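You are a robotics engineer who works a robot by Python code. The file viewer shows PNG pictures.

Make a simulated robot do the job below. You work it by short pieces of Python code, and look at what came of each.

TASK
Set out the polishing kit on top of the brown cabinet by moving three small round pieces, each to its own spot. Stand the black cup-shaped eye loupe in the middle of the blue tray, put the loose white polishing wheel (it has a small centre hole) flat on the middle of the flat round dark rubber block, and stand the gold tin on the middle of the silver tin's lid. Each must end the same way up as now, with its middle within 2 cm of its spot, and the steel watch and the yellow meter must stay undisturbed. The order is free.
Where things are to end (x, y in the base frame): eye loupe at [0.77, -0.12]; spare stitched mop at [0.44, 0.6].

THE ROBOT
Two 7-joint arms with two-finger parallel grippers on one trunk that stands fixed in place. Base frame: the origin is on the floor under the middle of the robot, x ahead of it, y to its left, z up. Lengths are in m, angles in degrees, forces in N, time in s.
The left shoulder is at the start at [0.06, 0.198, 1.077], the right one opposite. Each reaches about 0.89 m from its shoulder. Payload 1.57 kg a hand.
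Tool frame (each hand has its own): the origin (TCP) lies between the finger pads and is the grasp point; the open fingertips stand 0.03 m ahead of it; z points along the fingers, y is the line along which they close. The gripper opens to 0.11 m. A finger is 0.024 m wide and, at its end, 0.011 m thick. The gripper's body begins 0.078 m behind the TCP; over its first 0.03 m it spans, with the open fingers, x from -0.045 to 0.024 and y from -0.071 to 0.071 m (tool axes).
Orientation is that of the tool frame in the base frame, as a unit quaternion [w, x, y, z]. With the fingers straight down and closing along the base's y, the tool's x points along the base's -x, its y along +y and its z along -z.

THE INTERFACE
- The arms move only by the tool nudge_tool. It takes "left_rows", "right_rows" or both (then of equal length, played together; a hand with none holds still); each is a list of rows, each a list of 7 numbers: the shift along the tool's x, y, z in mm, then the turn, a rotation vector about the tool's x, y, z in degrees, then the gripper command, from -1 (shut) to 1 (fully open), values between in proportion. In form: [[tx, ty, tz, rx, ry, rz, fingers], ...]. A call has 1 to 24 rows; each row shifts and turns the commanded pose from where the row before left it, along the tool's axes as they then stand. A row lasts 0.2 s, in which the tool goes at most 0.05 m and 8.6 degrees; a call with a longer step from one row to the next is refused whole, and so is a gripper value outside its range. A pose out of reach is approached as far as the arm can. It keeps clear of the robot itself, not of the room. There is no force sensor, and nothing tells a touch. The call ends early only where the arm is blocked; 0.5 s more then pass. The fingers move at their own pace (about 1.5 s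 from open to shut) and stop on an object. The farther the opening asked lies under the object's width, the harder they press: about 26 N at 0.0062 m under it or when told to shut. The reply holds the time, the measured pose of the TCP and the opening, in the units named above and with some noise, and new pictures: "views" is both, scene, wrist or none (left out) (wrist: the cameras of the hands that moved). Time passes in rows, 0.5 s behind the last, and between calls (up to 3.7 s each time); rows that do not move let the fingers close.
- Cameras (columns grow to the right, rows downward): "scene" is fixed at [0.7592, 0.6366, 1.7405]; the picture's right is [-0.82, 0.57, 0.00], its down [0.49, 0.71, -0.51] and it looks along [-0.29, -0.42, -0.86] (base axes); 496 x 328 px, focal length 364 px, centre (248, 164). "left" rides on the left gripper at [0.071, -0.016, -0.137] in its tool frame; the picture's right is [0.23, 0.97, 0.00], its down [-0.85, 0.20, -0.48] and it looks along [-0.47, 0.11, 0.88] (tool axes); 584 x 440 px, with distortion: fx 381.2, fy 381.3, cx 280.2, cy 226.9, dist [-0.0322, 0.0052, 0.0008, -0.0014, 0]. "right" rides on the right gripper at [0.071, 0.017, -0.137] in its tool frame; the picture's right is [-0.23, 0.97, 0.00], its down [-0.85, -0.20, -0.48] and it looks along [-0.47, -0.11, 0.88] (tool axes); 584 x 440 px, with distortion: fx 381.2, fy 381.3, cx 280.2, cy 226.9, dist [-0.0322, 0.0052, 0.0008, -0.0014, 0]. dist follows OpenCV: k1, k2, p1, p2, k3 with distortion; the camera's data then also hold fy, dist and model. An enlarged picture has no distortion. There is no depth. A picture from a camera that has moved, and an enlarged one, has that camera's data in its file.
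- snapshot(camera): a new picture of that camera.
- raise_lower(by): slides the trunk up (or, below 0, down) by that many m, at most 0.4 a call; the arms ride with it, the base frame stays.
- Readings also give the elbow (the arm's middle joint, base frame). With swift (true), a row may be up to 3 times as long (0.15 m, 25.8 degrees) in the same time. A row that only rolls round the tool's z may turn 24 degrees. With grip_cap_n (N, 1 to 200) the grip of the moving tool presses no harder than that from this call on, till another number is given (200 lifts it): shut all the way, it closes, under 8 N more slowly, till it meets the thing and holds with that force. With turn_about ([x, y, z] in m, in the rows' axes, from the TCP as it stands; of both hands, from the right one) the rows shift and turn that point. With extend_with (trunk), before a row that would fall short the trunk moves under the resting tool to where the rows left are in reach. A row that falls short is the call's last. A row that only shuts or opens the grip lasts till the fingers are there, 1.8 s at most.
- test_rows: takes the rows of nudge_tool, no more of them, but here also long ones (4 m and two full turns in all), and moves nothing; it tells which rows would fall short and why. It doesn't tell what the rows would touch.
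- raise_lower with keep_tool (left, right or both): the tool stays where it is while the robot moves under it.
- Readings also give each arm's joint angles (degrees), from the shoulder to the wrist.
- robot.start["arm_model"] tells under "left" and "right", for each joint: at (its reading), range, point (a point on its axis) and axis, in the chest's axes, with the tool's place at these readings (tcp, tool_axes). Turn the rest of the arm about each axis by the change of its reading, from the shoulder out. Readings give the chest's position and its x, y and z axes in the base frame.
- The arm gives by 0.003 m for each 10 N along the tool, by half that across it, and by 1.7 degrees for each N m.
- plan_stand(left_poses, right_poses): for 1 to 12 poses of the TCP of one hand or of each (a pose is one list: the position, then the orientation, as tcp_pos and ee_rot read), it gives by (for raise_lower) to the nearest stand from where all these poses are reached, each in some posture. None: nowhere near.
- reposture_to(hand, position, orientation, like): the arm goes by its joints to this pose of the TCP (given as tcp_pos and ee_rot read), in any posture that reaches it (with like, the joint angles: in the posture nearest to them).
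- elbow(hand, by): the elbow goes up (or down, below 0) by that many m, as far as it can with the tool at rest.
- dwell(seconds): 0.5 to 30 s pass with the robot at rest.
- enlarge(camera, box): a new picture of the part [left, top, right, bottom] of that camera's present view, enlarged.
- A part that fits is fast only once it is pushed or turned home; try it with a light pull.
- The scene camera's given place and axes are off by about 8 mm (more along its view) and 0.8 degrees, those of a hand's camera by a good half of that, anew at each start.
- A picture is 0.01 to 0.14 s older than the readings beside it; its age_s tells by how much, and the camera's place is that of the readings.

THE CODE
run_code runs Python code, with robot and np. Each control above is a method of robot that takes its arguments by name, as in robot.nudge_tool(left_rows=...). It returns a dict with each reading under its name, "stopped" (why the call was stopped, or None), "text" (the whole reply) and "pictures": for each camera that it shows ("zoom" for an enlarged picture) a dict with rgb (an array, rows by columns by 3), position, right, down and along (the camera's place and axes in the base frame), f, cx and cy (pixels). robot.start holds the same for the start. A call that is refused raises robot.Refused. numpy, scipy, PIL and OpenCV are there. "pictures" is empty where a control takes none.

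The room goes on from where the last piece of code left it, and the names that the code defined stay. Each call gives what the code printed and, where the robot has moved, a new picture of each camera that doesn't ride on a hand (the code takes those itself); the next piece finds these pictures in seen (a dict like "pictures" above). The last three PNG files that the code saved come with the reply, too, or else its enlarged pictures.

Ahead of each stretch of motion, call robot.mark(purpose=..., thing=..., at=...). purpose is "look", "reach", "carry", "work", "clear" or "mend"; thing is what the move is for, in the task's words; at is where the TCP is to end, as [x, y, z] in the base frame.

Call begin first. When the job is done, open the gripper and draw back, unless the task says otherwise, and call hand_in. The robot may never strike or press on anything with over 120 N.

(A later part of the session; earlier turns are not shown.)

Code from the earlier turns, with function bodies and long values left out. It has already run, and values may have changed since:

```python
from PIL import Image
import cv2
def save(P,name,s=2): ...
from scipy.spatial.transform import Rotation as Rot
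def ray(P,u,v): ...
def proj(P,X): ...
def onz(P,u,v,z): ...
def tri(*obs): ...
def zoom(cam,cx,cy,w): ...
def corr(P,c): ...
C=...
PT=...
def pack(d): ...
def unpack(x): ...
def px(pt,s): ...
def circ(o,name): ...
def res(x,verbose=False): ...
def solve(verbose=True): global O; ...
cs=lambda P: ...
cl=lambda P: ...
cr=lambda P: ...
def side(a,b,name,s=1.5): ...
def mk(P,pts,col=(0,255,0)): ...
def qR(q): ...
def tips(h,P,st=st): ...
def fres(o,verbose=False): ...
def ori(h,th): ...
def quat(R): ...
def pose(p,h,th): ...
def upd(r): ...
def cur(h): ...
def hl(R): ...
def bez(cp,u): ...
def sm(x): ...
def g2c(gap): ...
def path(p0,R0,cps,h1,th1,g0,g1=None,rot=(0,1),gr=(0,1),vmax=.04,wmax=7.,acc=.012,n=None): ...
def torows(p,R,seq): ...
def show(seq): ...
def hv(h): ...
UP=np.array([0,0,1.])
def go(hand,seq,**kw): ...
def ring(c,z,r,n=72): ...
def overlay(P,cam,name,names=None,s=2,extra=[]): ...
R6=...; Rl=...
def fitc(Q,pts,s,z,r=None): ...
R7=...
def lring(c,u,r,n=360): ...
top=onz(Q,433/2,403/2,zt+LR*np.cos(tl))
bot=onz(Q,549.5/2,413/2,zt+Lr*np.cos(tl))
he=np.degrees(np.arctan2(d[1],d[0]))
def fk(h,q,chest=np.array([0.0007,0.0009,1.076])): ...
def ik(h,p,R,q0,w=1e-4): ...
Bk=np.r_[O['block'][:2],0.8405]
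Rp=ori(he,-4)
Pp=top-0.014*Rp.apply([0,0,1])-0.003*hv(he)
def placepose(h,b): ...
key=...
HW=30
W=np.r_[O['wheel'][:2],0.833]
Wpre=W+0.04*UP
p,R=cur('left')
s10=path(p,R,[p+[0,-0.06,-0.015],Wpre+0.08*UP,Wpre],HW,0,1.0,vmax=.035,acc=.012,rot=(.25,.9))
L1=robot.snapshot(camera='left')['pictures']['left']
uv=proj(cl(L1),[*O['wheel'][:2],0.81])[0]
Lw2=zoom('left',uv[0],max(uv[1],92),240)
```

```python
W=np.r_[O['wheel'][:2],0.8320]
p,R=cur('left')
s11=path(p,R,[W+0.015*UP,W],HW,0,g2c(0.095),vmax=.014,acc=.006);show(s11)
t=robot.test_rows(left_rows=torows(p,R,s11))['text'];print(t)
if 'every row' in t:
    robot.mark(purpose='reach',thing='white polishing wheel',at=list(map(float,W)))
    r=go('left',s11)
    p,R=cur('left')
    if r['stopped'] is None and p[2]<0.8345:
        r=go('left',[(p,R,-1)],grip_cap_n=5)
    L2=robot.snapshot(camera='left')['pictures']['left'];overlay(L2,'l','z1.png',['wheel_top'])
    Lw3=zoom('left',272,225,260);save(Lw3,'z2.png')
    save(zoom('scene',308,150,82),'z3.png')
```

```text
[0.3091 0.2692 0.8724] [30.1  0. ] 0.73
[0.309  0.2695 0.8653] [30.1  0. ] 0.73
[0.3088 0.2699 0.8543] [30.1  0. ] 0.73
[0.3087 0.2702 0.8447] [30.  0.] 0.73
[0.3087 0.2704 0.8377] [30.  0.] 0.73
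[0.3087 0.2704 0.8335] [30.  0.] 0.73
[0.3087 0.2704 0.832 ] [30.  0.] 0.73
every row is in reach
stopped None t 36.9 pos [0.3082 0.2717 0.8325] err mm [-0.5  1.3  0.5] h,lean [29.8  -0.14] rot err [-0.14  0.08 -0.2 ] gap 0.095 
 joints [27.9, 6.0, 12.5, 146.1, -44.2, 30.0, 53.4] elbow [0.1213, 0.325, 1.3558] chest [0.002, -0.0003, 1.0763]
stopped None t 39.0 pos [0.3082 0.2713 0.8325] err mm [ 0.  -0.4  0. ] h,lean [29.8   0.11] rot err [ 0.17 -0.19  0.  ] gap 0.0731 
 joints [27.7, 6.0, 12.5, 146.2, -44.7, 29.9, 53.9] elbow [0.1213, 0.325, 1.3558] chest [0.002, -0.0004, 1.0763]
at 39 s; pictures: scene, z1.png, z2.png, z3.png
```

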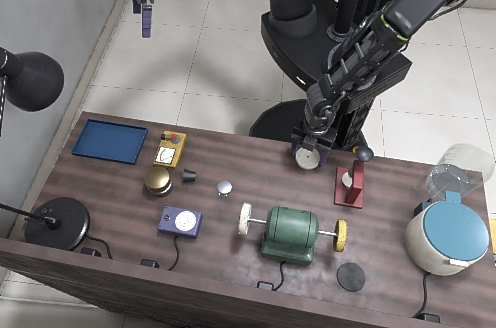

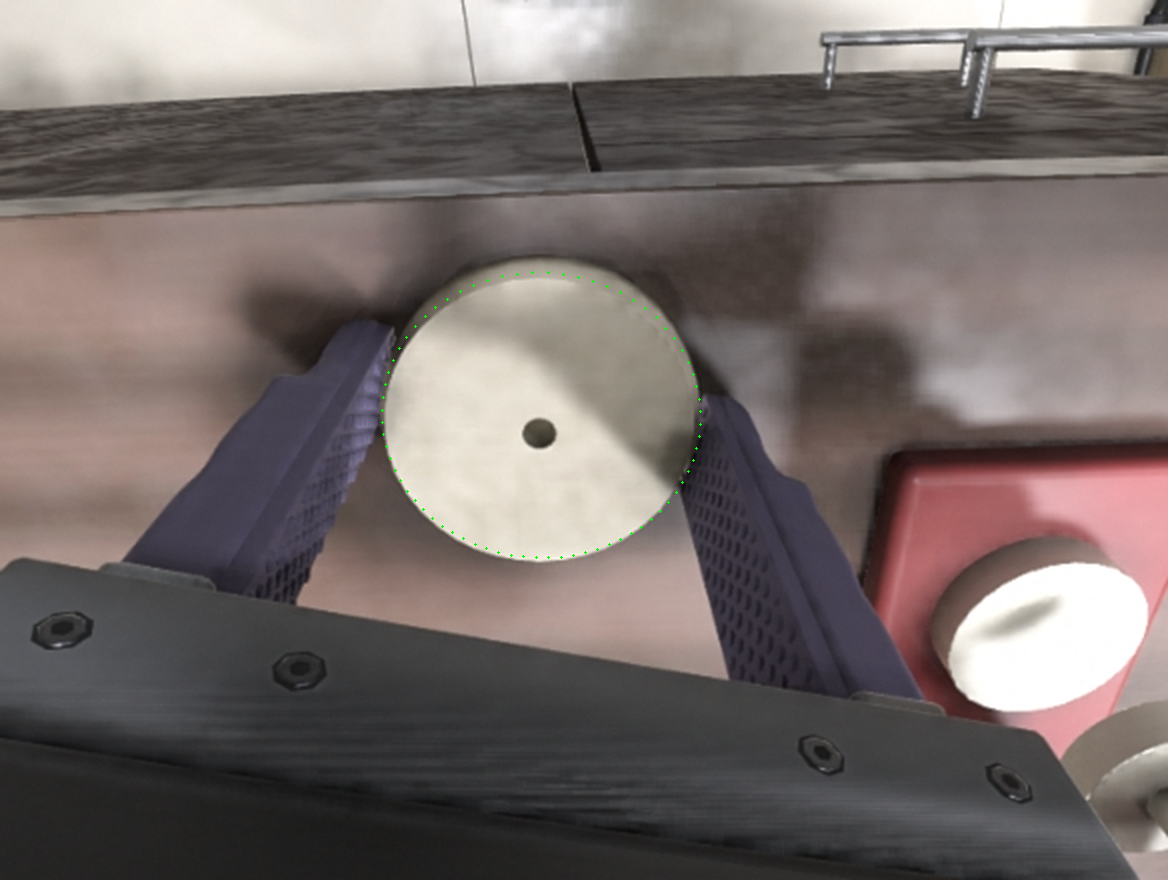

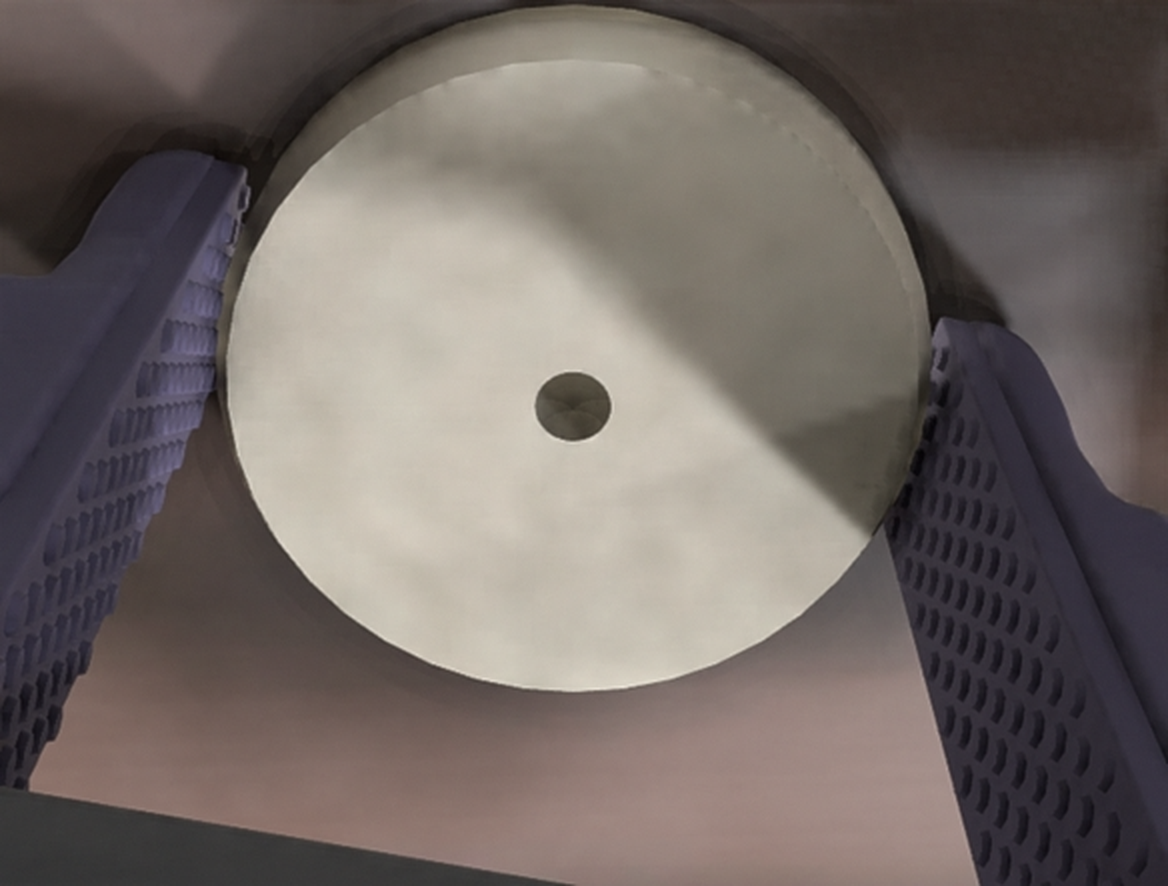

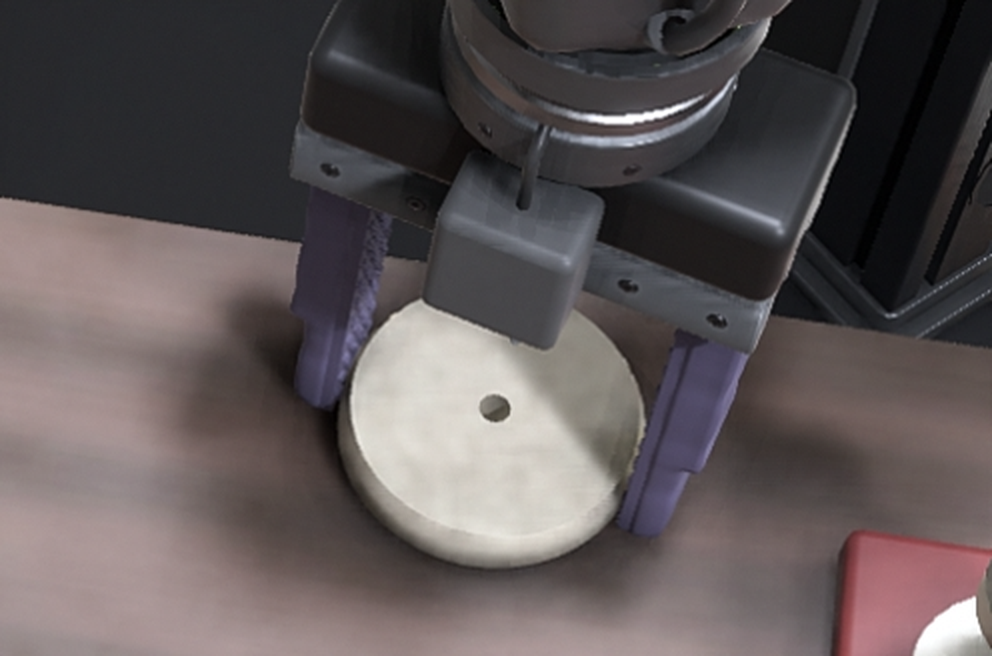

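```python
p,R=cur('left');pw=p.copy()
s12=path(p,R,[p+0.012*UP],*hl(R),-1,vmax=.006,acc=.003);show(s12)
robot.mark(purpose='carry',thing='white polishing wheel',at=[0.4364,0.6027,0.840])
r=go('left',s12)
Lw4=zoom('left',272,225,260)
r=upd(robot.dwell(seconds=1.0));print(r['t'],r['left_finger_gap'])
Lw5=zoom('left',272,225,260)
def blend(a,b,name,s=2):
    ga=cv2.cvtColor(a['rgb'],cv2.COLOR_RGB2GRAY);gb=cv2.cvtColor(b['rgb'],cv2.COLOR_RGB2GRAY)
    save(np.stack([ga,gb,gb],2),name,s)
blend(Lw3,Lw4,'z1.png');blend(Lw4,Lw5,'z2.png')
```

```text
[0.3082 0.2713 0.8338] [29.8  0.1] -1.0
[0.3082 0.2713 0.8376] [29.8  0.1] -1.0
[0.3082 0.2713 0.8414] [29.8  0.1] -1.0
[0.3082 0.2713 0.8437] [29.8  0.1] -1.0
[0.3082 0.2713 0.8445] [29.8  0.1] -1.0
stopped None t 40.2 pos [0.3097 0.2714 0.8441] err mm [ 1.5  0.1 -0.4] h,lean [29.91 -0.11] rot err [-0.08  0.21  0.11] gap 0.069 
 joints [27.7, 3.5, 13.2, 146.0, -40.6, 31.9, 50.5] elbow [0.1096, 0.3208, 1.355] chest [0.0019, -0.0003, 1.0763]
41.2 0.0688
at 41 s; pictures: scene, z1.png, z2.png
```

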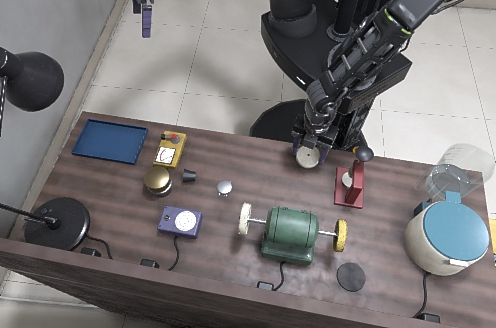

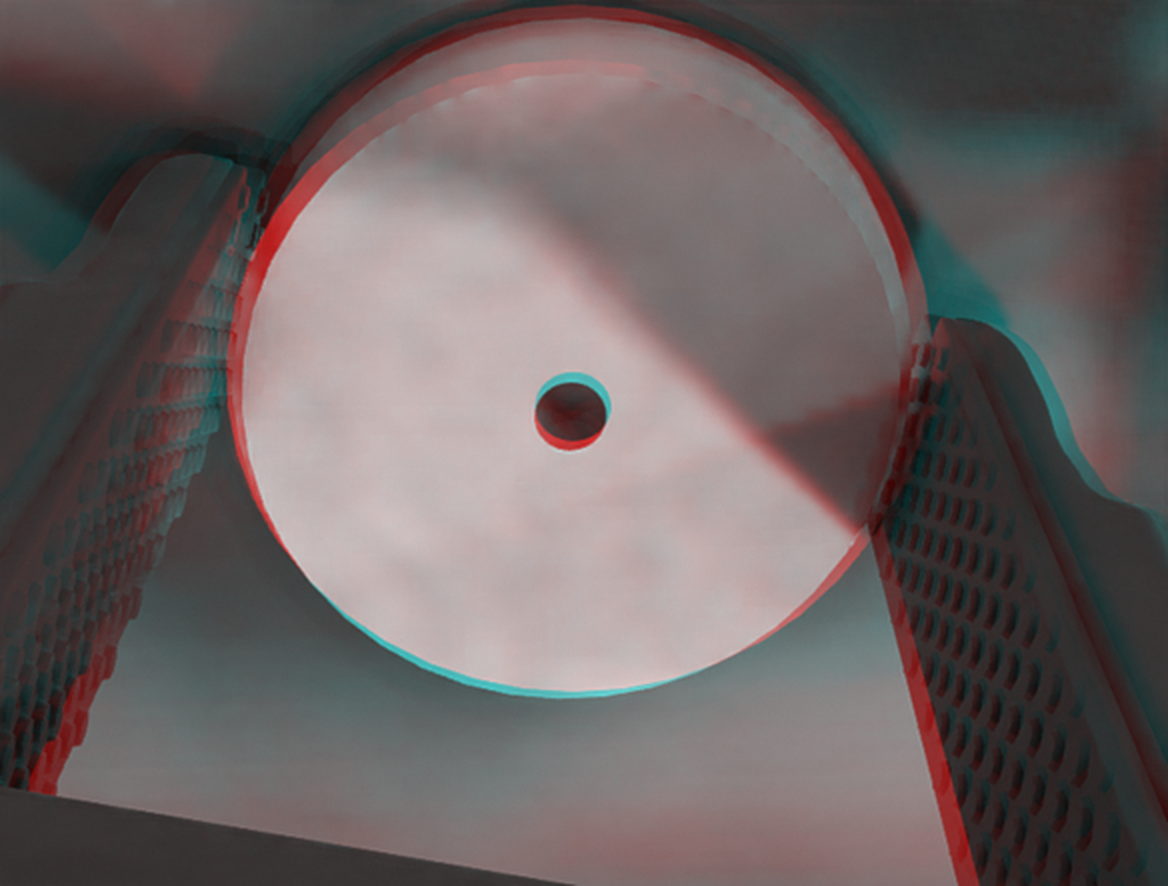

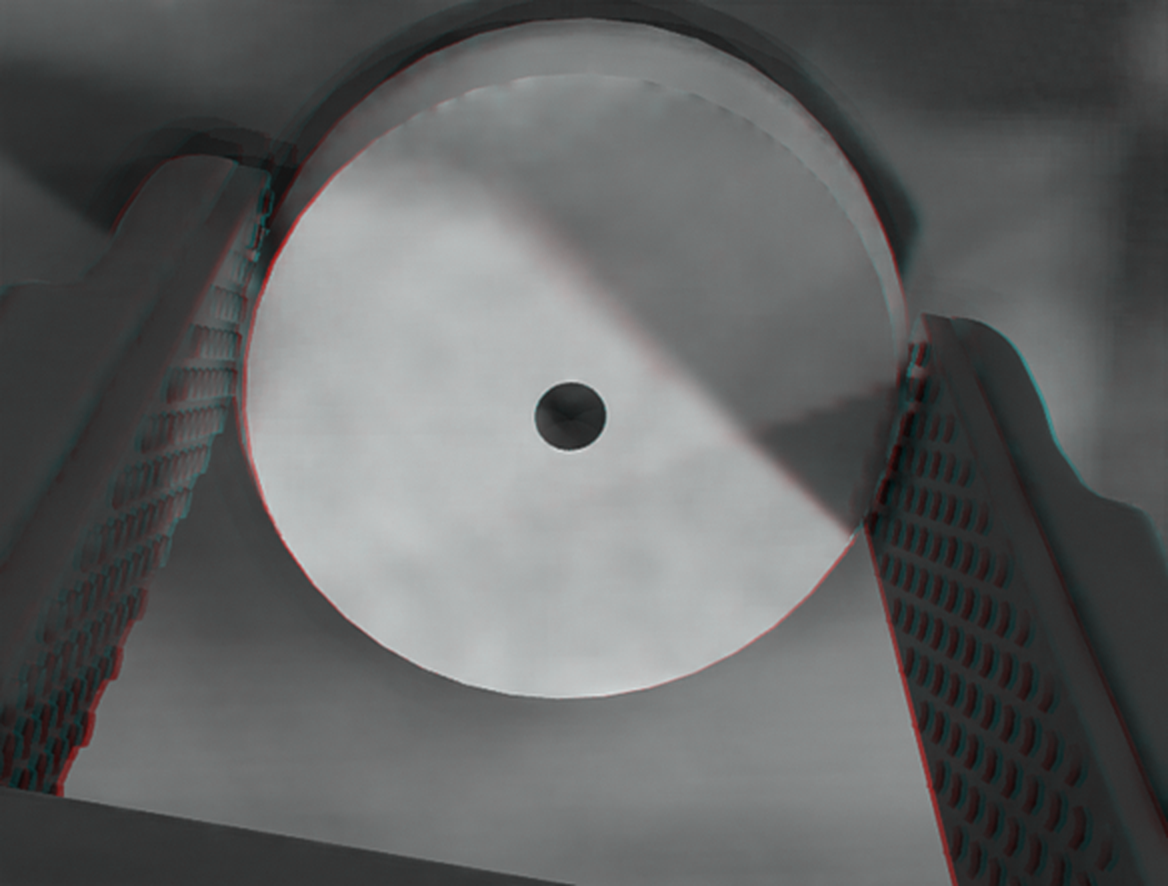

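```python
nv=np.array([np.cos(0.785),np.sin(0.785),0]);tv=np.array([-nv[1],nv[0],0])
def boxpts(lo,hi,d=0.006):
    g=np.meshgrid(*[np.linspace(a,b,max(2,int((b-a)/d)+1)) for a,b in zip(lo,hi)]);return np.stack([x.ravel() for x in g],1)
def handpts(gap,hand='left'):
    s=-1 if hand=='left' else 1;g=gap/2
    P={'tips':np.r_[boxpts([-.012,g,0],[.012,g+.011,.03],.004),boxpts([-.012,-g-.011,0],[.012,-g,.03],.004)],
       'fing':np.r_[boxpts([-.013,g,-.078],[.013,g+.018,0]),boxpts([-.013,-g-.018,-.078],[.013,-g,0])],
       'body':np.r_[boxpts([-.024,-.071,-.125],[.027,.071,-.078],.008),boxpts([-.047,-.018,-.125],[-.02,.018,-.078],.008)],
       'cam':boxpts([.04,s*.016-.018,-.168],[.096,s*.016+.018,-.128],.008),'wrist':boxpts([-.042,-.042,-.28],[.042,.042,-.125],.012)}
    return P
def sdbox(X,lo,hi):
    q=np.stack([X@nv,X@tv,X[:,2]],1);c=(np.array(lo)+hi)/2;h=(np.array(hi)-lo)/2;d=np.abs(q-c)-h
    return np.linalg.norm(np.maximum(d,0),axis=1)+np.minimum(d.max(1),0)
def sdcyl(X,c,ax,r,hh):
    v=X-np.array(c);a=v@ax;d=np.stack([np.linalg.norm(v-np.outer(a,ax),axis=1)-r,np.abs(a)-hh],1)
    return np.linalg.norm(np.maximum(d,0),axis=1)+np.minimum(d.max(1),0)
OBS={'ball':lambda X:np.linalg.norm(X-[.261,.402,.964],axis=1)-.024,
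 'press':lambda X:sdbox(X,[.45,.082,.8],[.543,.114,.914]),
 'yellow':lambda X:sdcyl(X,[.425,.519,.903],tv,.047,.013),
 'white':lambda X:sdcyl(X,[.589,.356,.903],tv,.047,.013),
 'motor':lambda X:sdcyl(X,[.507,.438,.903],tv,.062,.065),
 'board':lambda X:sdbox(X,[.845,-.8,.8],[.88,.6,1.05]),
 'kettle':lambda X:sdcyl(X,[.185,.668,.92],UP,.11,.13),
 'stack':lambda X:sdcyl(X,[.7136,.106,.832],UP,.035,.031),
 'meter':lambda X:sdbox(X,[.398,-.468,.8],[.517,-.402,.827]),
 'post':lambda X:sdbox(X,[.42,-.475,.8],[.438,-.42,.848]),
 'watch':lambda X:sdcyl(X,[.5657,.2115,.806],UP,.027,.006),
 'purple':lambda X:sdbox(X,[.64,-.395,.8],[.715,-.283,.836]),
 'table':lambda X:sdbox(X,[.36,-.78,.5],[.88,.6,.8011]),
 'tray':lambda X:np.maximum(sdbox(X,[.394,-.73,.8],[.526,-.529,.8167]),-sdbox(X,[.397,-.727,.8041],[.523,-.532,.9]))}
def clear(seq,gap,held=None,hand='left',skip=()):
    P=handpts(gap,hand)
    if held is not None:P['held']=held
    best={}
    for i,(p,R,g) in enumerate(seq):
        for k,X in P.items():
            X=R.apply(X)+p
            for o,f in OBS.items():
                if o in skip:continue
                d=f(X).min()
                if d<best.get(o,(9,))[0]:best[o]=(round(float(d),4),k,i)
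    print({k:v for k,v in best.items() if v[0]<0.08})
wh=np.r_[ring([0,0],.018,.0375),ring([0,0],.033,.0375)]
HB=118
p,R=cur('left')
Bp=np.r_[O['block'][:2],pw[2]+0.0075+0.0017]
Bh=Bp+0.02*UP+0.004*tv
cps=[p+[0.01,-0.005,0.14],p+[0.06,-0.01,0.25],np.array([.41,.45,1.07]),np.array([.385,.66,1.11]),Bh+0.06*tv+0.13*UP,Bh+0.025*tv+0.05*UP,Bh]
s13=path(p,R,cps,HB,0,-1,vmax=.042,wmax=8,acc=.010,rot=(.08,.72));show(s13);print(len(s13))
clear(s13,.069,wh)
clear([(Bp,ori(HB,0),0)],.095)
for hb in (100,110,125,135):print(hb);clear([(Bp,ori(hb,0),0)],.09)
print(robot.test_rows(left_rows=torows(p,R,s13[:24]))['text'])
```

```text
[0.3105 0.2712 0.8506] [29.9 -0.1] -1.0
[0.3121 0.2707 0.8669] [29.9 -0.1] -1.0
[0.3157 0.2704 0.8927] [29.9 -0.1] -1.0
[0.3225 0.2727 0.9279] [31.4 -0.1] -1.0
[0.333  0.2822 0.9667] [37.  -0.1] -1.0
[0.3439 0.2996 0.9975] [44.9 -0.1] -1.0
[0.3528 0.32   1.018 ] [52.8 -0.1] -1.0
[0.3601 0.3421 1.0323] [60.7 -0.1] -1.0
[0.3662 0.365  1.0426] [68.6 -0.1] -1.0
[0.3714 0.3887 1.05  ] [76.5 -0. ] -1.0
[0.376  0.4133 1.055 ] [84.4 -0. ] -1.0
[0.3801 0.4395 1.058 ] [92.3 -0. ] -1.0
[0.3839 0.4682 1.0588] [100.2  -0. ] -1.0
[0.3877 0.5018 1.0562] [108.1  -0. ] -1.0
[0.3915 0.5417 1.0474] [115.  -0.] -1.0
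[0.3953 0.5791 1.0301] [118.  -0.] -1.0
[0.3999 0.6085 1.0016] [118.   0.] -1.0
[0.4059 0.6224 0.9661] [118.   0.] -1.0
[0.4127 0.6234 0.9338] [118.   0.] -1.0
[0.4192 0.6193 0.9078] [118.   0.] -1.0
[0.4249 0.6141 0.8879] [118.   0.] -1.0
[0.4294 0.6097 0.8738] [118.   0.] -1.0
[0.4324 0.6067 0.8651] [118.   0.] -1.0
[0.4336 0.6055 0.8617] [118.   0.] -1.0
24
{'ball': (0.0432, 'body', 0), 'press': (0.0473, 'body', 0), 'yellow': (0.0234, 'body', 23), 'motor': (0.0351, 'cam', 23), 'board': (0.0354, 'body', 23), 'kettle': (0.0479, 'body', 17), 'table': (0.0164, 'held', 0)}
{'yellow': (0.0163, 'body', 0), 'motor': (0.0173, 'cam', 0), 'board': (0.0354, 'body', 0), 'table': (0.0106, 'tips', 0)}
100
{'yellow': (0.0173, 'body', 0), 'motor': (0.0146, 'cam', 0), 'board': (0.0384, 'body', 0), 'kettle': (0.0754, 'body', 0), 'table': (0.0106, 'tips', 0)}
110
{'yellow': (0.0172, 'body', 0), 'motor': (0.0166, 'cam', 0), 'board': (0.0358, 'body', 0), 'kettle': (0.0788, 'body', 0), 'table': (0.0106, 'tips', 0)}
125
{'yellow': (0.0149, 'body', 0), 'motor': (0.0213, 'cam', 0), 'board': (0.0362, 'body', 0), 'table': (0.0106, 'tips', 0)}
135
{'yellow': (0.0111, 'body', 0), 'motor': (0.0312, 'cam', 0), 'board': (0.0393, 'body', 0), 'table': (0.0106, 'tips', 0)}
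every row is in reach
at 41 s; pictures: scene
```

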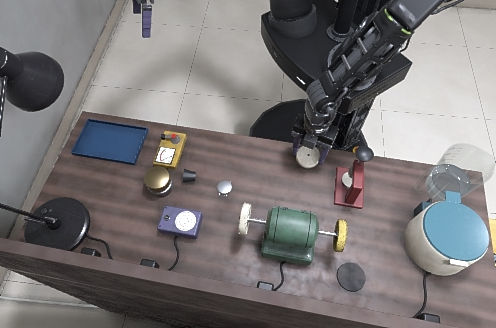

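```python
robot.mark(purpose='carry',thing='white polishing wheel',at=list(map(float,Bp)))
r=go('left',s13)
L3=robot.snapshot(camera='left')['pictures']['left'];overlay(L3,'l','z1.png',['block_top','block_bot'])
Lw6=zoom('left',272,225,260);blend(Lw5,Lw6,'z2.png')
save(zoom('scene',355,262,110),'z3.png')
```

```text
stopped None t 47.1 pos [0.4326 0.6041 0.8628] err mm [-1.  -1.4  1.1] h,lean [118.09  -0.14] rot err [-0.02 -0.26  0.09] gap 0.0673 
 joints [45.4, 32.2, 0.5, 76.7, -16.6, 57.5, 80.1] elbow [0.1977, 0.4115, 1.2584] chest [0.0008, 0.0015, 1.0767]
at 47 s; pictures: scene, z1.png, z2.png, z3.png
```

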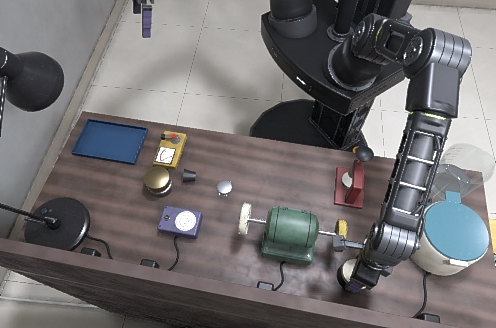

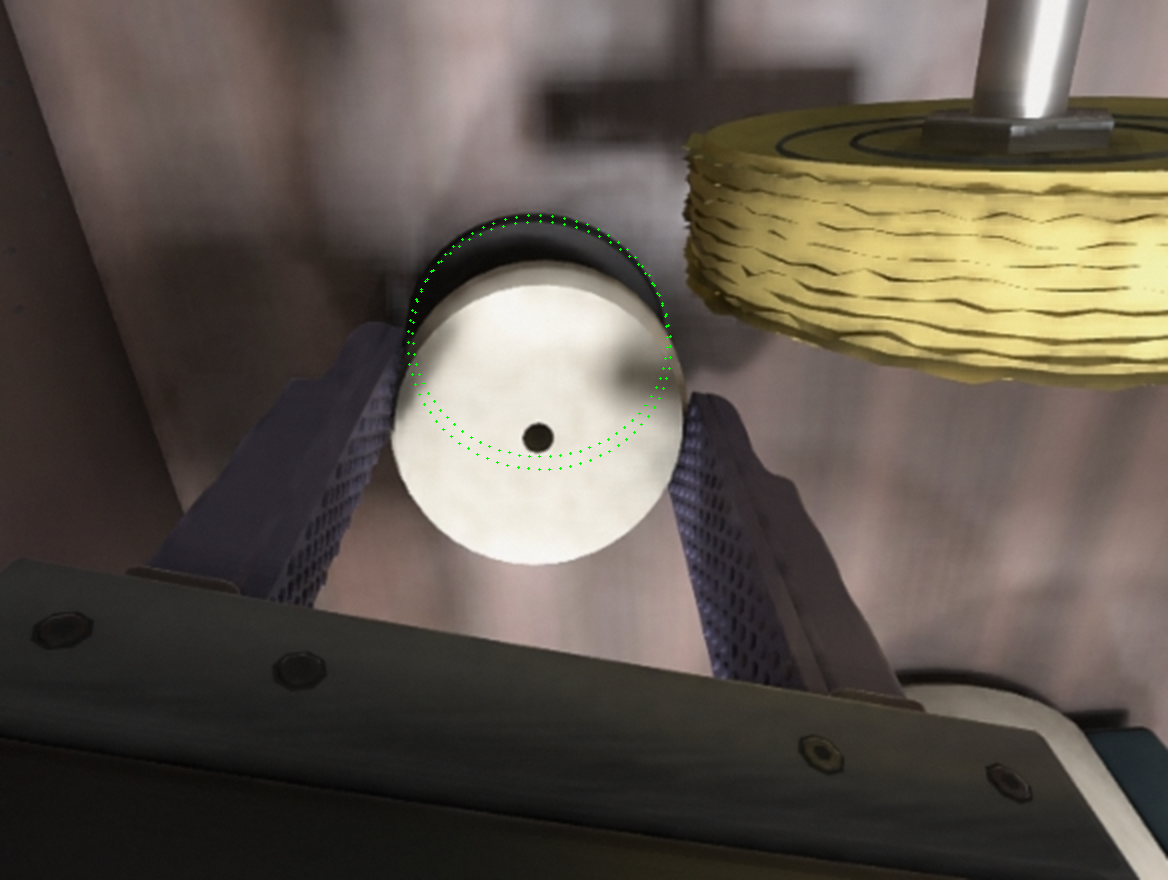

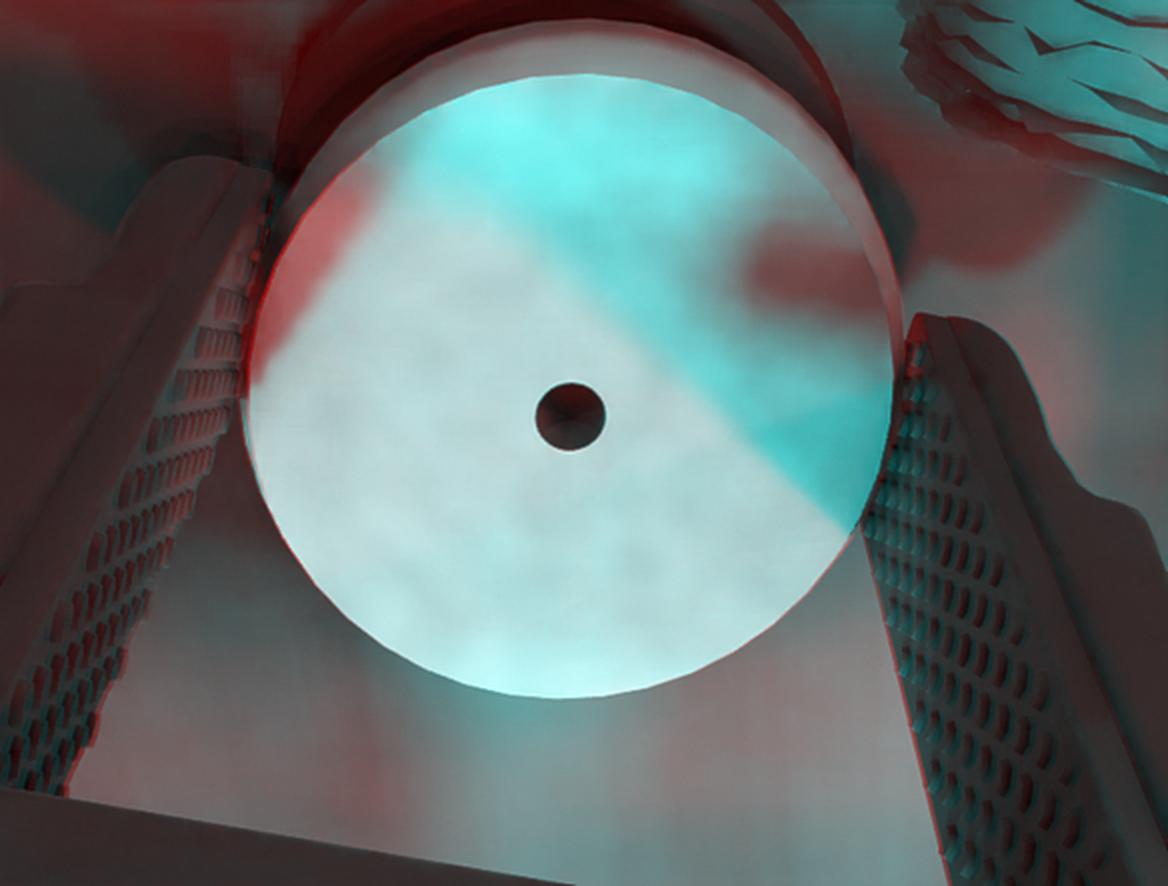

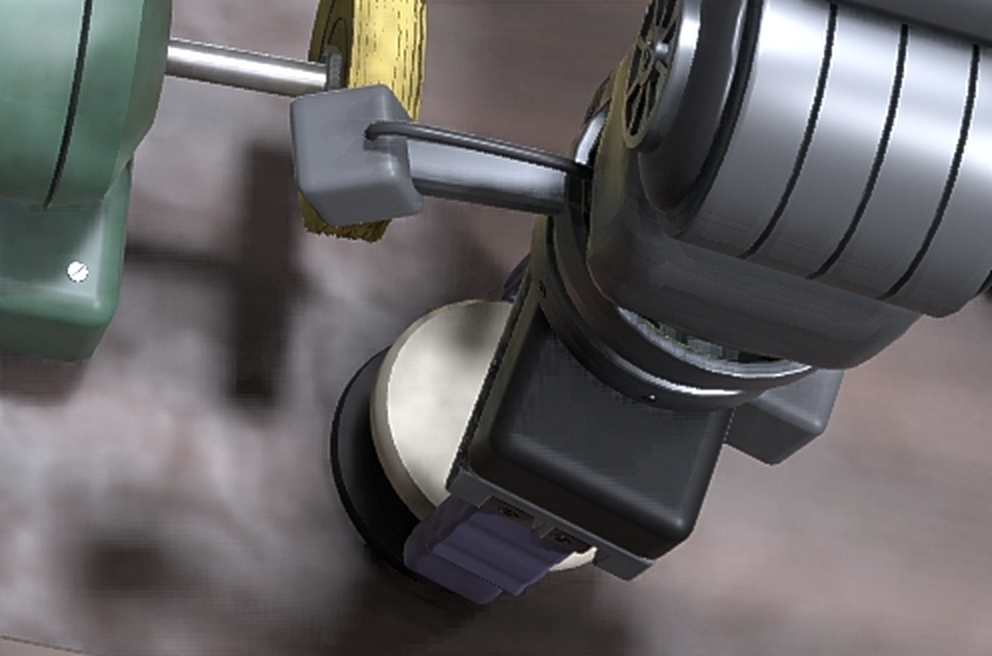

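```python
p,R=cur('left')
hc=onz(cl(Lw6),570/2,416/2,p[2]-0.0181);off=(hc-p)*[1,1,0];print('wheel off',off)
Bp=np.r_[O['block'][:2],0.8408]-off
s14=path(p,R,[Bp+0.008*UP,Bp],HB,0,-1,vmax=.007,acc=.003);show(s14)
robot.mark(purpose='carry',thing='white polishing wheel',at=list(map(float,Bp)))
r=go('left',s14)
L4=robot.snapshot(camera='left')['pictures']['left'];overlay(L4,'l','z1.png',['block_top','block_bot'])
Lw7=zoom('left',272,225,260);blend(Lw6,Lw7,'z2.png')
```

```text
wheel off [-0.0007  0.003  -0.    ]
[0.433  0.6037 0.8616] [118.1  -0.1] -1.0
[0.4341 0.6027 0.8581] [118.1  -0.1] -1.0
[0.4355 0.6013 0.8525] [118.   -0.1] -1.0
[0.4365 0.6003 0.8475] [118.  -0.] -1.0
[0.437  0.5998 0.8439] [118.  -0.] -1.0
[0.4371 0.5997 0.8416] [118.  -0.] -1.0
[0.4371 0.5997 0.8408] [118.   0.] -1.0
stopped None t 48.9 pos [0.4367 0.5995 0.8411] err mm [-0.4 -0.2  0.3] h,lean [117.99   0.  ] rot err [-0.   -0.   -0.01] gap 0.0673 
 joints [44.9, 34.5, 0.0, 76.8, -16.9, 55.4, 81.0] elbow [0.2039, 0.4126, 1.2473] chest [0.0005, 0.0012, 1.0768]
at 49 s; pictures: scene, z1.png, z2.png
```

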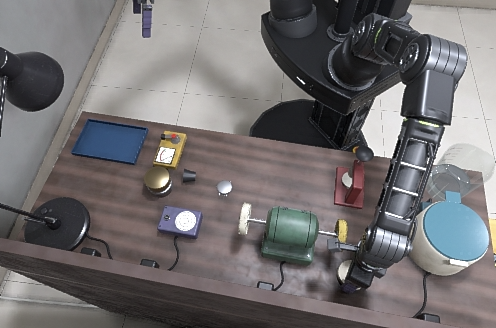

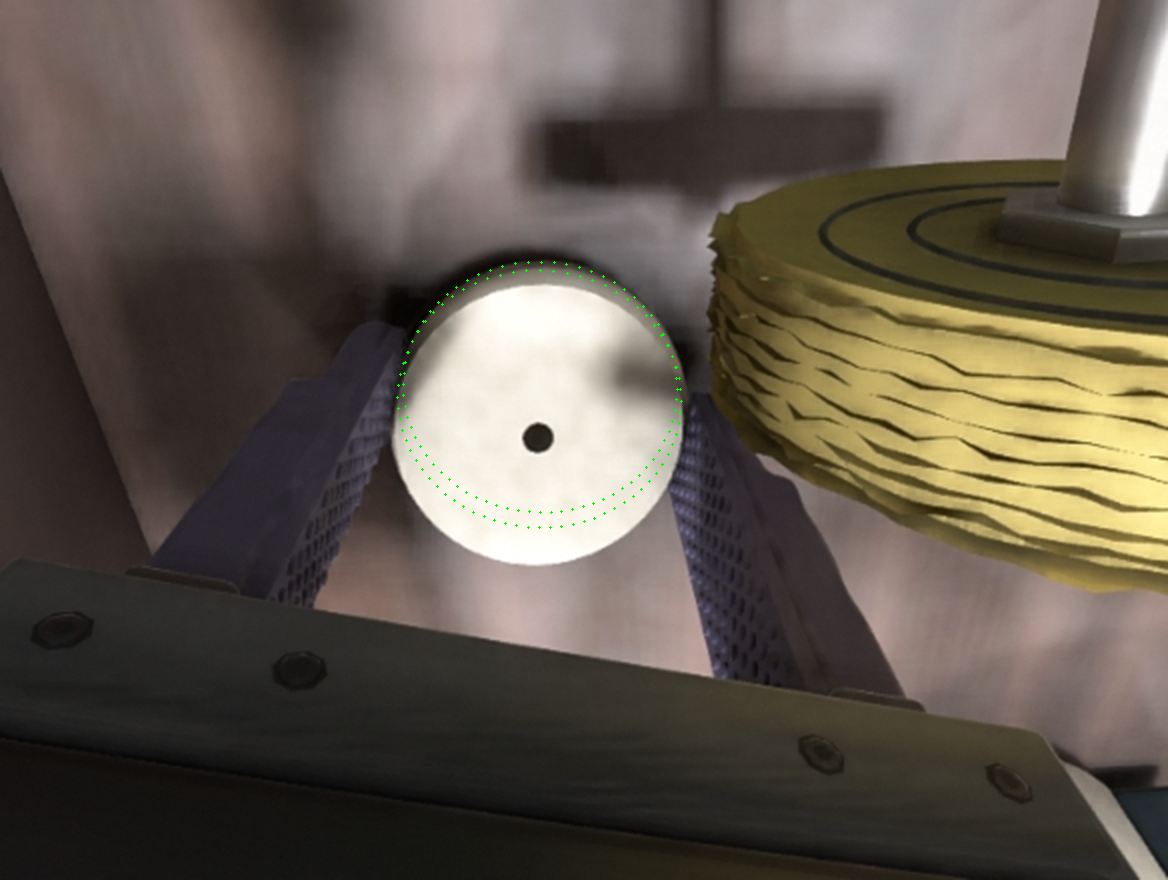

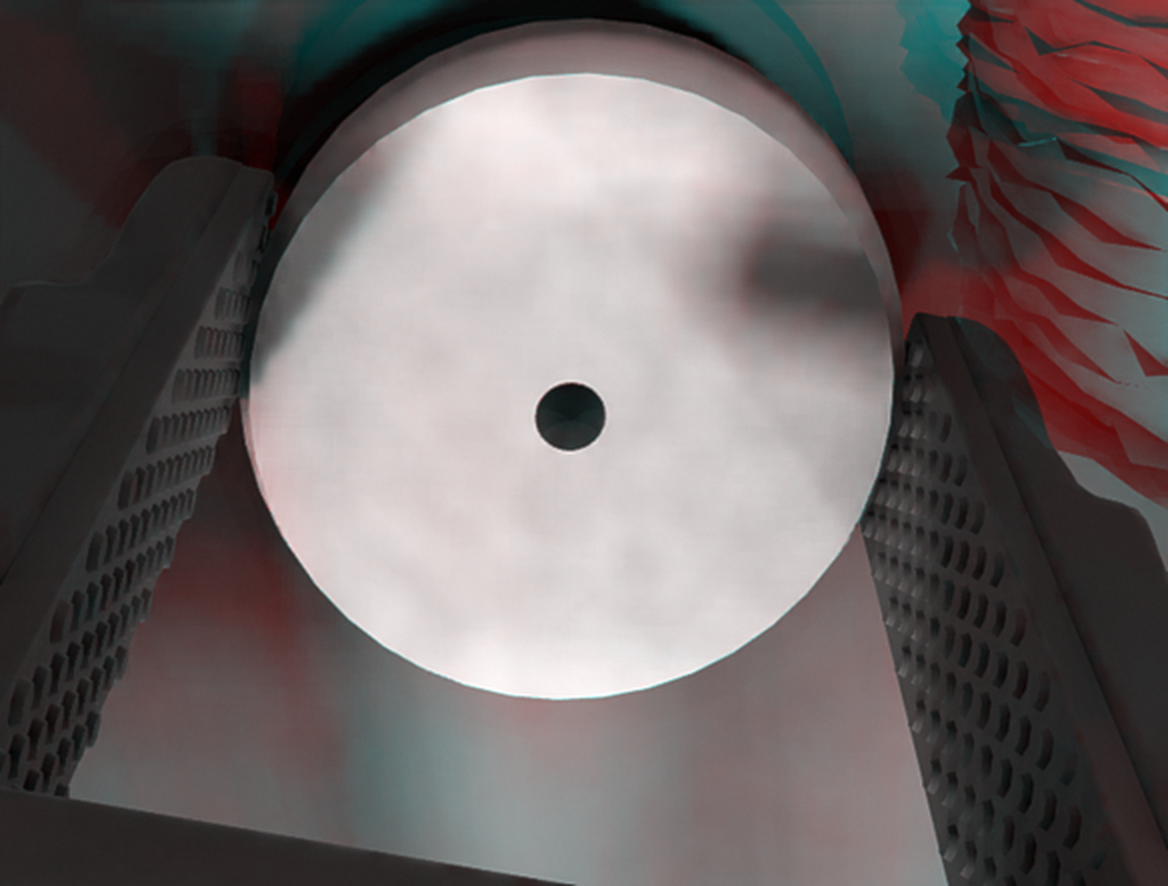

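```python
p,R=cur('left')
B=p+0.17*UP+0.012*tv-0.02*nv
s15=[(p,R,g2c(0.093))]+path(p,R,[p+0.05*UP,p+0.08*UP+0.03*tv,B],112,0,g2c(0.093),vmax=.04,acc=.012,rot=(.5,1));show(s15);clear(s15,.093)
robot.mark(purpose='clear',thing='white polishing wheel',at=list(map(float,B)))
r=go('left',s15)
L5=robot.snapshot(camera='left')['pictures']['left'];overlay(L5,'l','z1.png',[],extra=[(O['block'][:2],.8236,.0361),(O['block'][:2],.8236,.004)])
save(zoom('scene',352,270,82),'z2.png')
```

```text
[0.4367 0.5995 0.8411] [118.   0.] 0.69
[0.4366 0.5996 0.8473] [118.   0.] 0.69
[0.4352 0.6009 0.8644] [118.   0.] 0.69
[0.4302 0.6046 0.8919] [118.   0.] 0.69
[0.4227 0.6074 0.9268] [118.   0.] 0.69
[0.4178 0.6057 0.9567] [116.2   0. ] 0.69
[0.4154 0.6018 0.9801] [113.8   0. ] 0.69
[0.4145 0.5978 0.9969] [112.5   0. ] 0.69
[0.4141 0.595  1.0072] [112.   0.] 0.69
[0.4141 0.5939 1.0111] [112.   0.] 0.69
{'yellow': (0.0136, 'body', 0), 'motor': (0.0147, 'cam', 0), 'board': (0.0374, 'body', 0), 'kettle': (0.0626, 'body', 6), 'table': (0.01, 'tips', 0)}
stopped None t 51.7 pos [0.4131 0.5941 1.0125] err mm [-1.   0.2  1.4] h,lean [111.92  -0.19] rot err [-0.13 -0.19 -0.08] gap 0.0926 
 joints [43.6, 18.7, 3.0, 73.7, -16.4, 74.6, 73.6] elbow [0.1592, 0.382, 1.3117] chest [0.0007, 0.0014, 1.0771]
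at 52 s; pictures: scene, z1.png, z2.png
```

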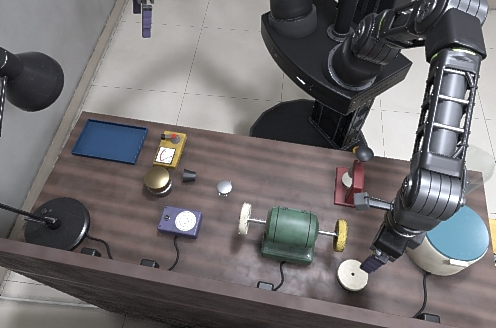

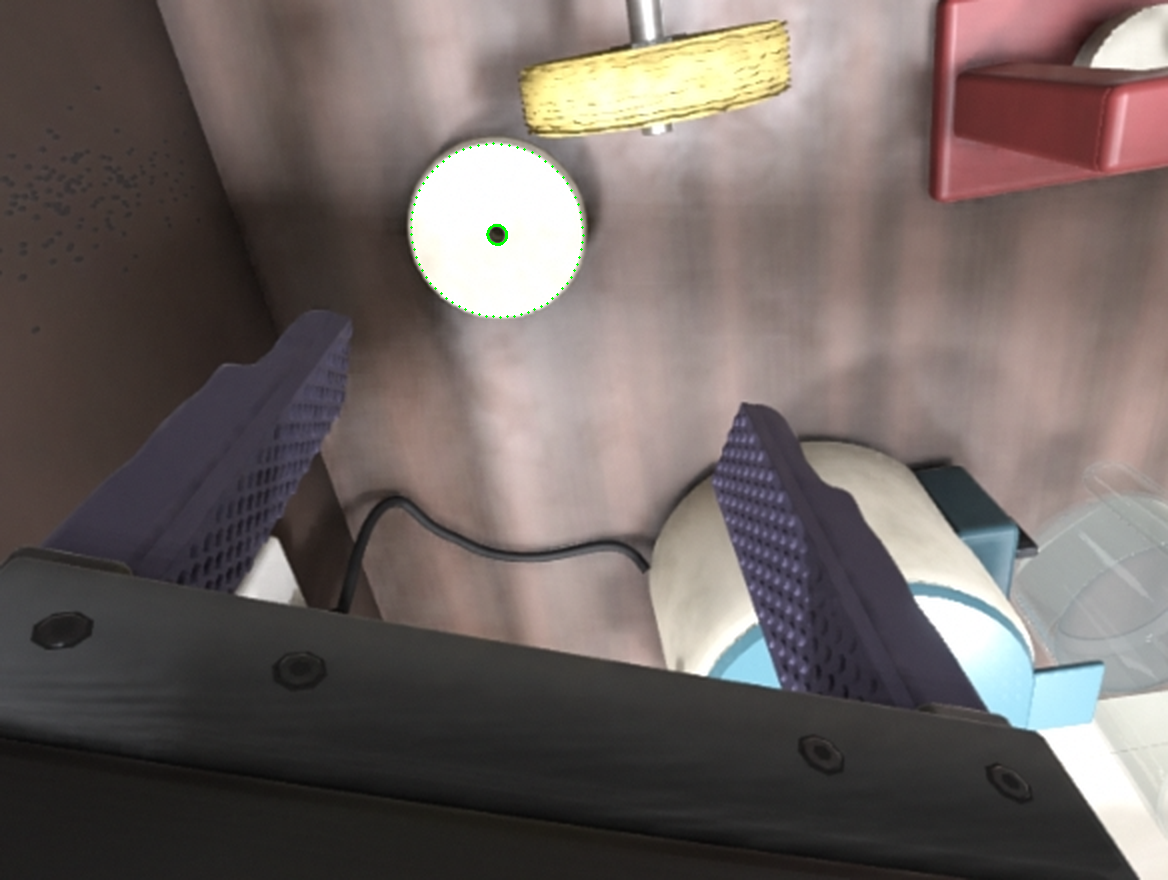

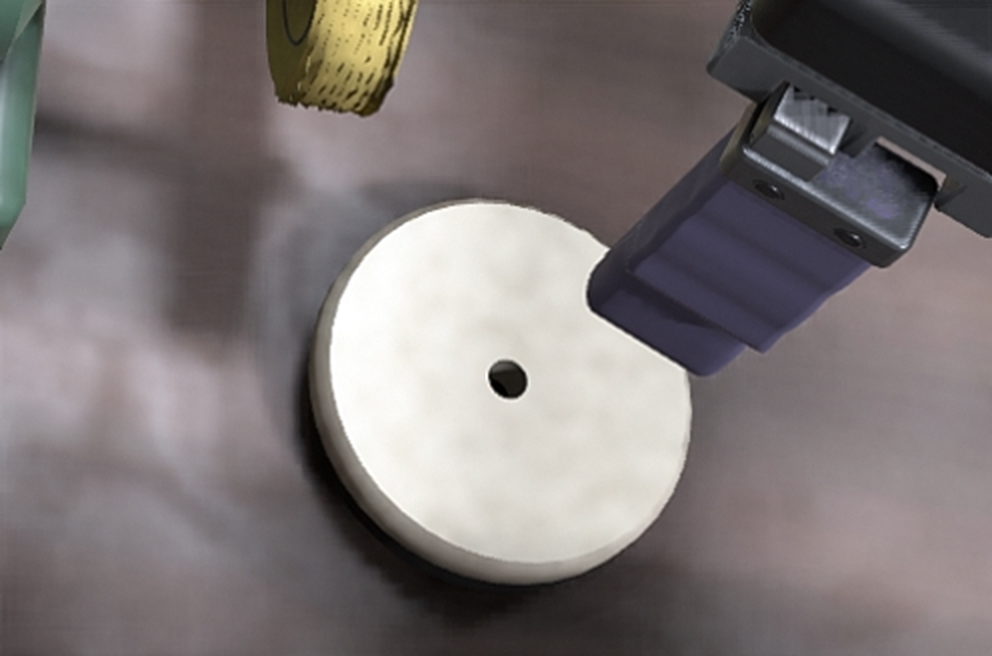

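```python
AP=4
Rp=ori(he,-AP)
def grasp_from(rim,R,x=-0.003,z=0.013): return rim-R.apply([x,0,z])
Pp=grasp_from(top,Rp);Ppre=Pp+0.048*UP;print(Pp)
p,R=cur('left')
cps=[np.array([.42,.53,1.06]),np.array([.45,.36,1.06]),np.array([.55,.2,1.03]),Ppre+[-.02,.012,.07],Ppre]
s16=path(p,R,cps,he,-AP,g2c(0.064),vmax=.045,wmax=8.4,acc=.014,rot=(-.12,1.0));print(len(s16))
# even turning, so that the whole turn fits into one call
def path2(p0,R0,cps,h1,th1,g,N,ease=3,rot_end=0):
    u=np.linspace(0,1,600);P=bez([p0]+list(cps),u);s=np.r_[0,np.cumsum(np.linalg.norm(np.diff(P,axis=0),axis=1))]
    def prof(n,e0,e1):
        k=np.arange(n)+.5;v=np.minimum(1,np.minimum(k/e0,(n-k)/e1));return np.cumsum(v)/v.sum()
    f=prof(N,ease,ease+3);w=np.r_[prof(N-rot_end,2,3),np.ones(rot_end)]
    h0,t0=hl(R0);E=R0*ori(h0,t0).inv()
    return [(np.array([np.interp(a*s[-1],s,P[:,i]) for i in range(3)]),Rot.from_rotvec(E.as_rotvec()*(1-b))*ori(h0+(h1-h0)*b,t0+(th1-t0)*b),g) for a,b in zip(f,w)]
s16=path2(p,R,cps,he,-AP,g2c(0.064),22,rot_end=2);show(s16);clear(s16,.08)
rows=np.array(torows(p,R,s16));print(np.linalg.norm(rows[:,:3],axis=1).max(),np.linalg.norm(rows[:,3:6],axis=1).max())
clear([(Pp,Rp,0)],.064)
print(robot.test_rows(left_rows=torows(p,R,s16+[(Pp,Rp,0)]))['text'])
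```

```text
[0.6434 0.1206 0.8345]
23
[0.4136 0.5894 1.0157] [109.8  -0.2] 0.16
[0.4156 0.5745 1.0237] [103.6  -0.4] 0.16
[0.4201 0.5481 1.0329] [95.2 -0.6] 0.16
[0.4271 0.5155 1.0397] [86.8 -0.8] 0.16
[0.4357 0.4828 1.0434] [78.4 -1. ] 0.16
[0.4456 0.4503 1.0447] [70.1 -1.2] 0.16
[0.4567 0.4181 1.0441] [61.7 -1.4] 0.16
[0.4689 0.3864 1.0418] [53.3 -1.6] 0.16
[0.4822 0.3553 1.0379] [45.  -1.9] 0.16
[0.4964 0.3248 1.0324] [36.6 -2.1] 0.16
[0.5115 0.2952 1.0253] [28.2 -2.3] 0.16
[0.5275 0.2664 1.0165] [19.9 -2.5] 0.16
[0.5443 0.2387 1.0059] [11.5 -2.8] 0.16
[0.5616 0.2124 0.9931] [ 3.1 -3. ] 0.16
[0.5795 0.1877 0.9779] [-5.2 -3.2] 0.16
[0.5975 0.1651 0.9599] [-13.6  -3.4] 0.16
[0.6136 0.147  0.9403] [-22.   -3.7] 0.16
[0.626  0.1346 0.9218] [-29.   -3.9] 0.16
[0.6346 0.127  0.9056] [-33.1  -4. ] 0.16
[0.6399 0.1229 0.8931] [-34.5  -4. ] 0.16
[0.6426 0.1211 0.8852] [-34.5  -4. ] 0.16
[0.6434 0.1206 0.8825] [-34.5  -4. ] 0.16
{'yellow': (0.0608, 'tips', 2), 'white': (0.0591, 'tips', 12), 'motor': (0.0468, 'tips', 3), 'board': (0.0753, 'body', 0), 'kettle': (0.0765, 'body', 0), 'stack': (0.0217, 'tips', 21), 'meter': (0.0282, 'tips', 21), 'post': (0.0626, 'tips', 21), 'purple': (0.0503, 'tips', 21), 'table': (0.0507, 'tips', 21)}
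34.04694434947417 8.371954061868168
{'stack': (0.0163, 'fing', 0), 'meter': (0.0126, 'fing', 0), 'post': (0.0623, 'fing', 0), 'watch': (0.0745, 'tips', 0), 'purple': (0.0481, 'fing', 0), 'table': (0.0027, 'tips', 0)}
every row is in reach
at 52 s; pictures: scene
```

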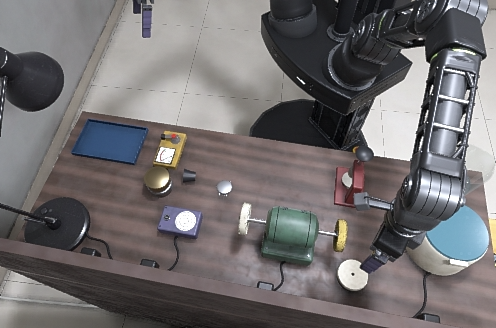

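```python
robot.mark(purpose='mend',thing='eye loupe',at=list(map(float,Pp)))
r=go('left',s16)
L6=robot.snapshot(camera='left')['pictures']['left'];save(L6,'z1.png')
uv=proj(cl(L6),(top+bot)/2)[0];print(uv)
Ld=zoom('left',uv[0],max(uv[1],60),150)
def ovl(P,cam,c,u,name,s=2,H=0.0337,rr=((0,.0209),(.0337,.0142),(.0212,.0155))):
    Q=corr(P,O[cam]);im=np.array(Image.fromarray(P['rgb']).resize((int(P['rgb'].shape[1]*s),int(P['rgb'].shape[0]*s)),Image.LANCZOS))
    for d_,r_ in rr:
        for a,b in proj(Q,lring(c-u*d_,u,r_,90)):cv2.circle(im,(int(round(a*s)),int(round(b*s))),1,(0,255,0),-1)
    Image.fromarray(im).save(name)
u0=(top-bot)/np.linalg.norm(top-bot)
ovl(Ld,'l',top,u0,'z2.png')
```

```text
stopped None t 56.8 pos [0.6434 0.1206 0.8783] err mm [ 0.   0.  -4.2] h,lean [-34.69  -4.42] rot err [ 0.19  0.38 -0.16] gap 0.0637 
 joints [-1.4, 61.3, 16.9, 54.8, -37.3, 77.1, -10.8] elbow [0.3457, 0.2225, 1.1916] chest [0.0018, -0.0005, 1.076]
[279.3507 164.1058]
at 57 s; pictures: scene, z1.png, z2.png
```

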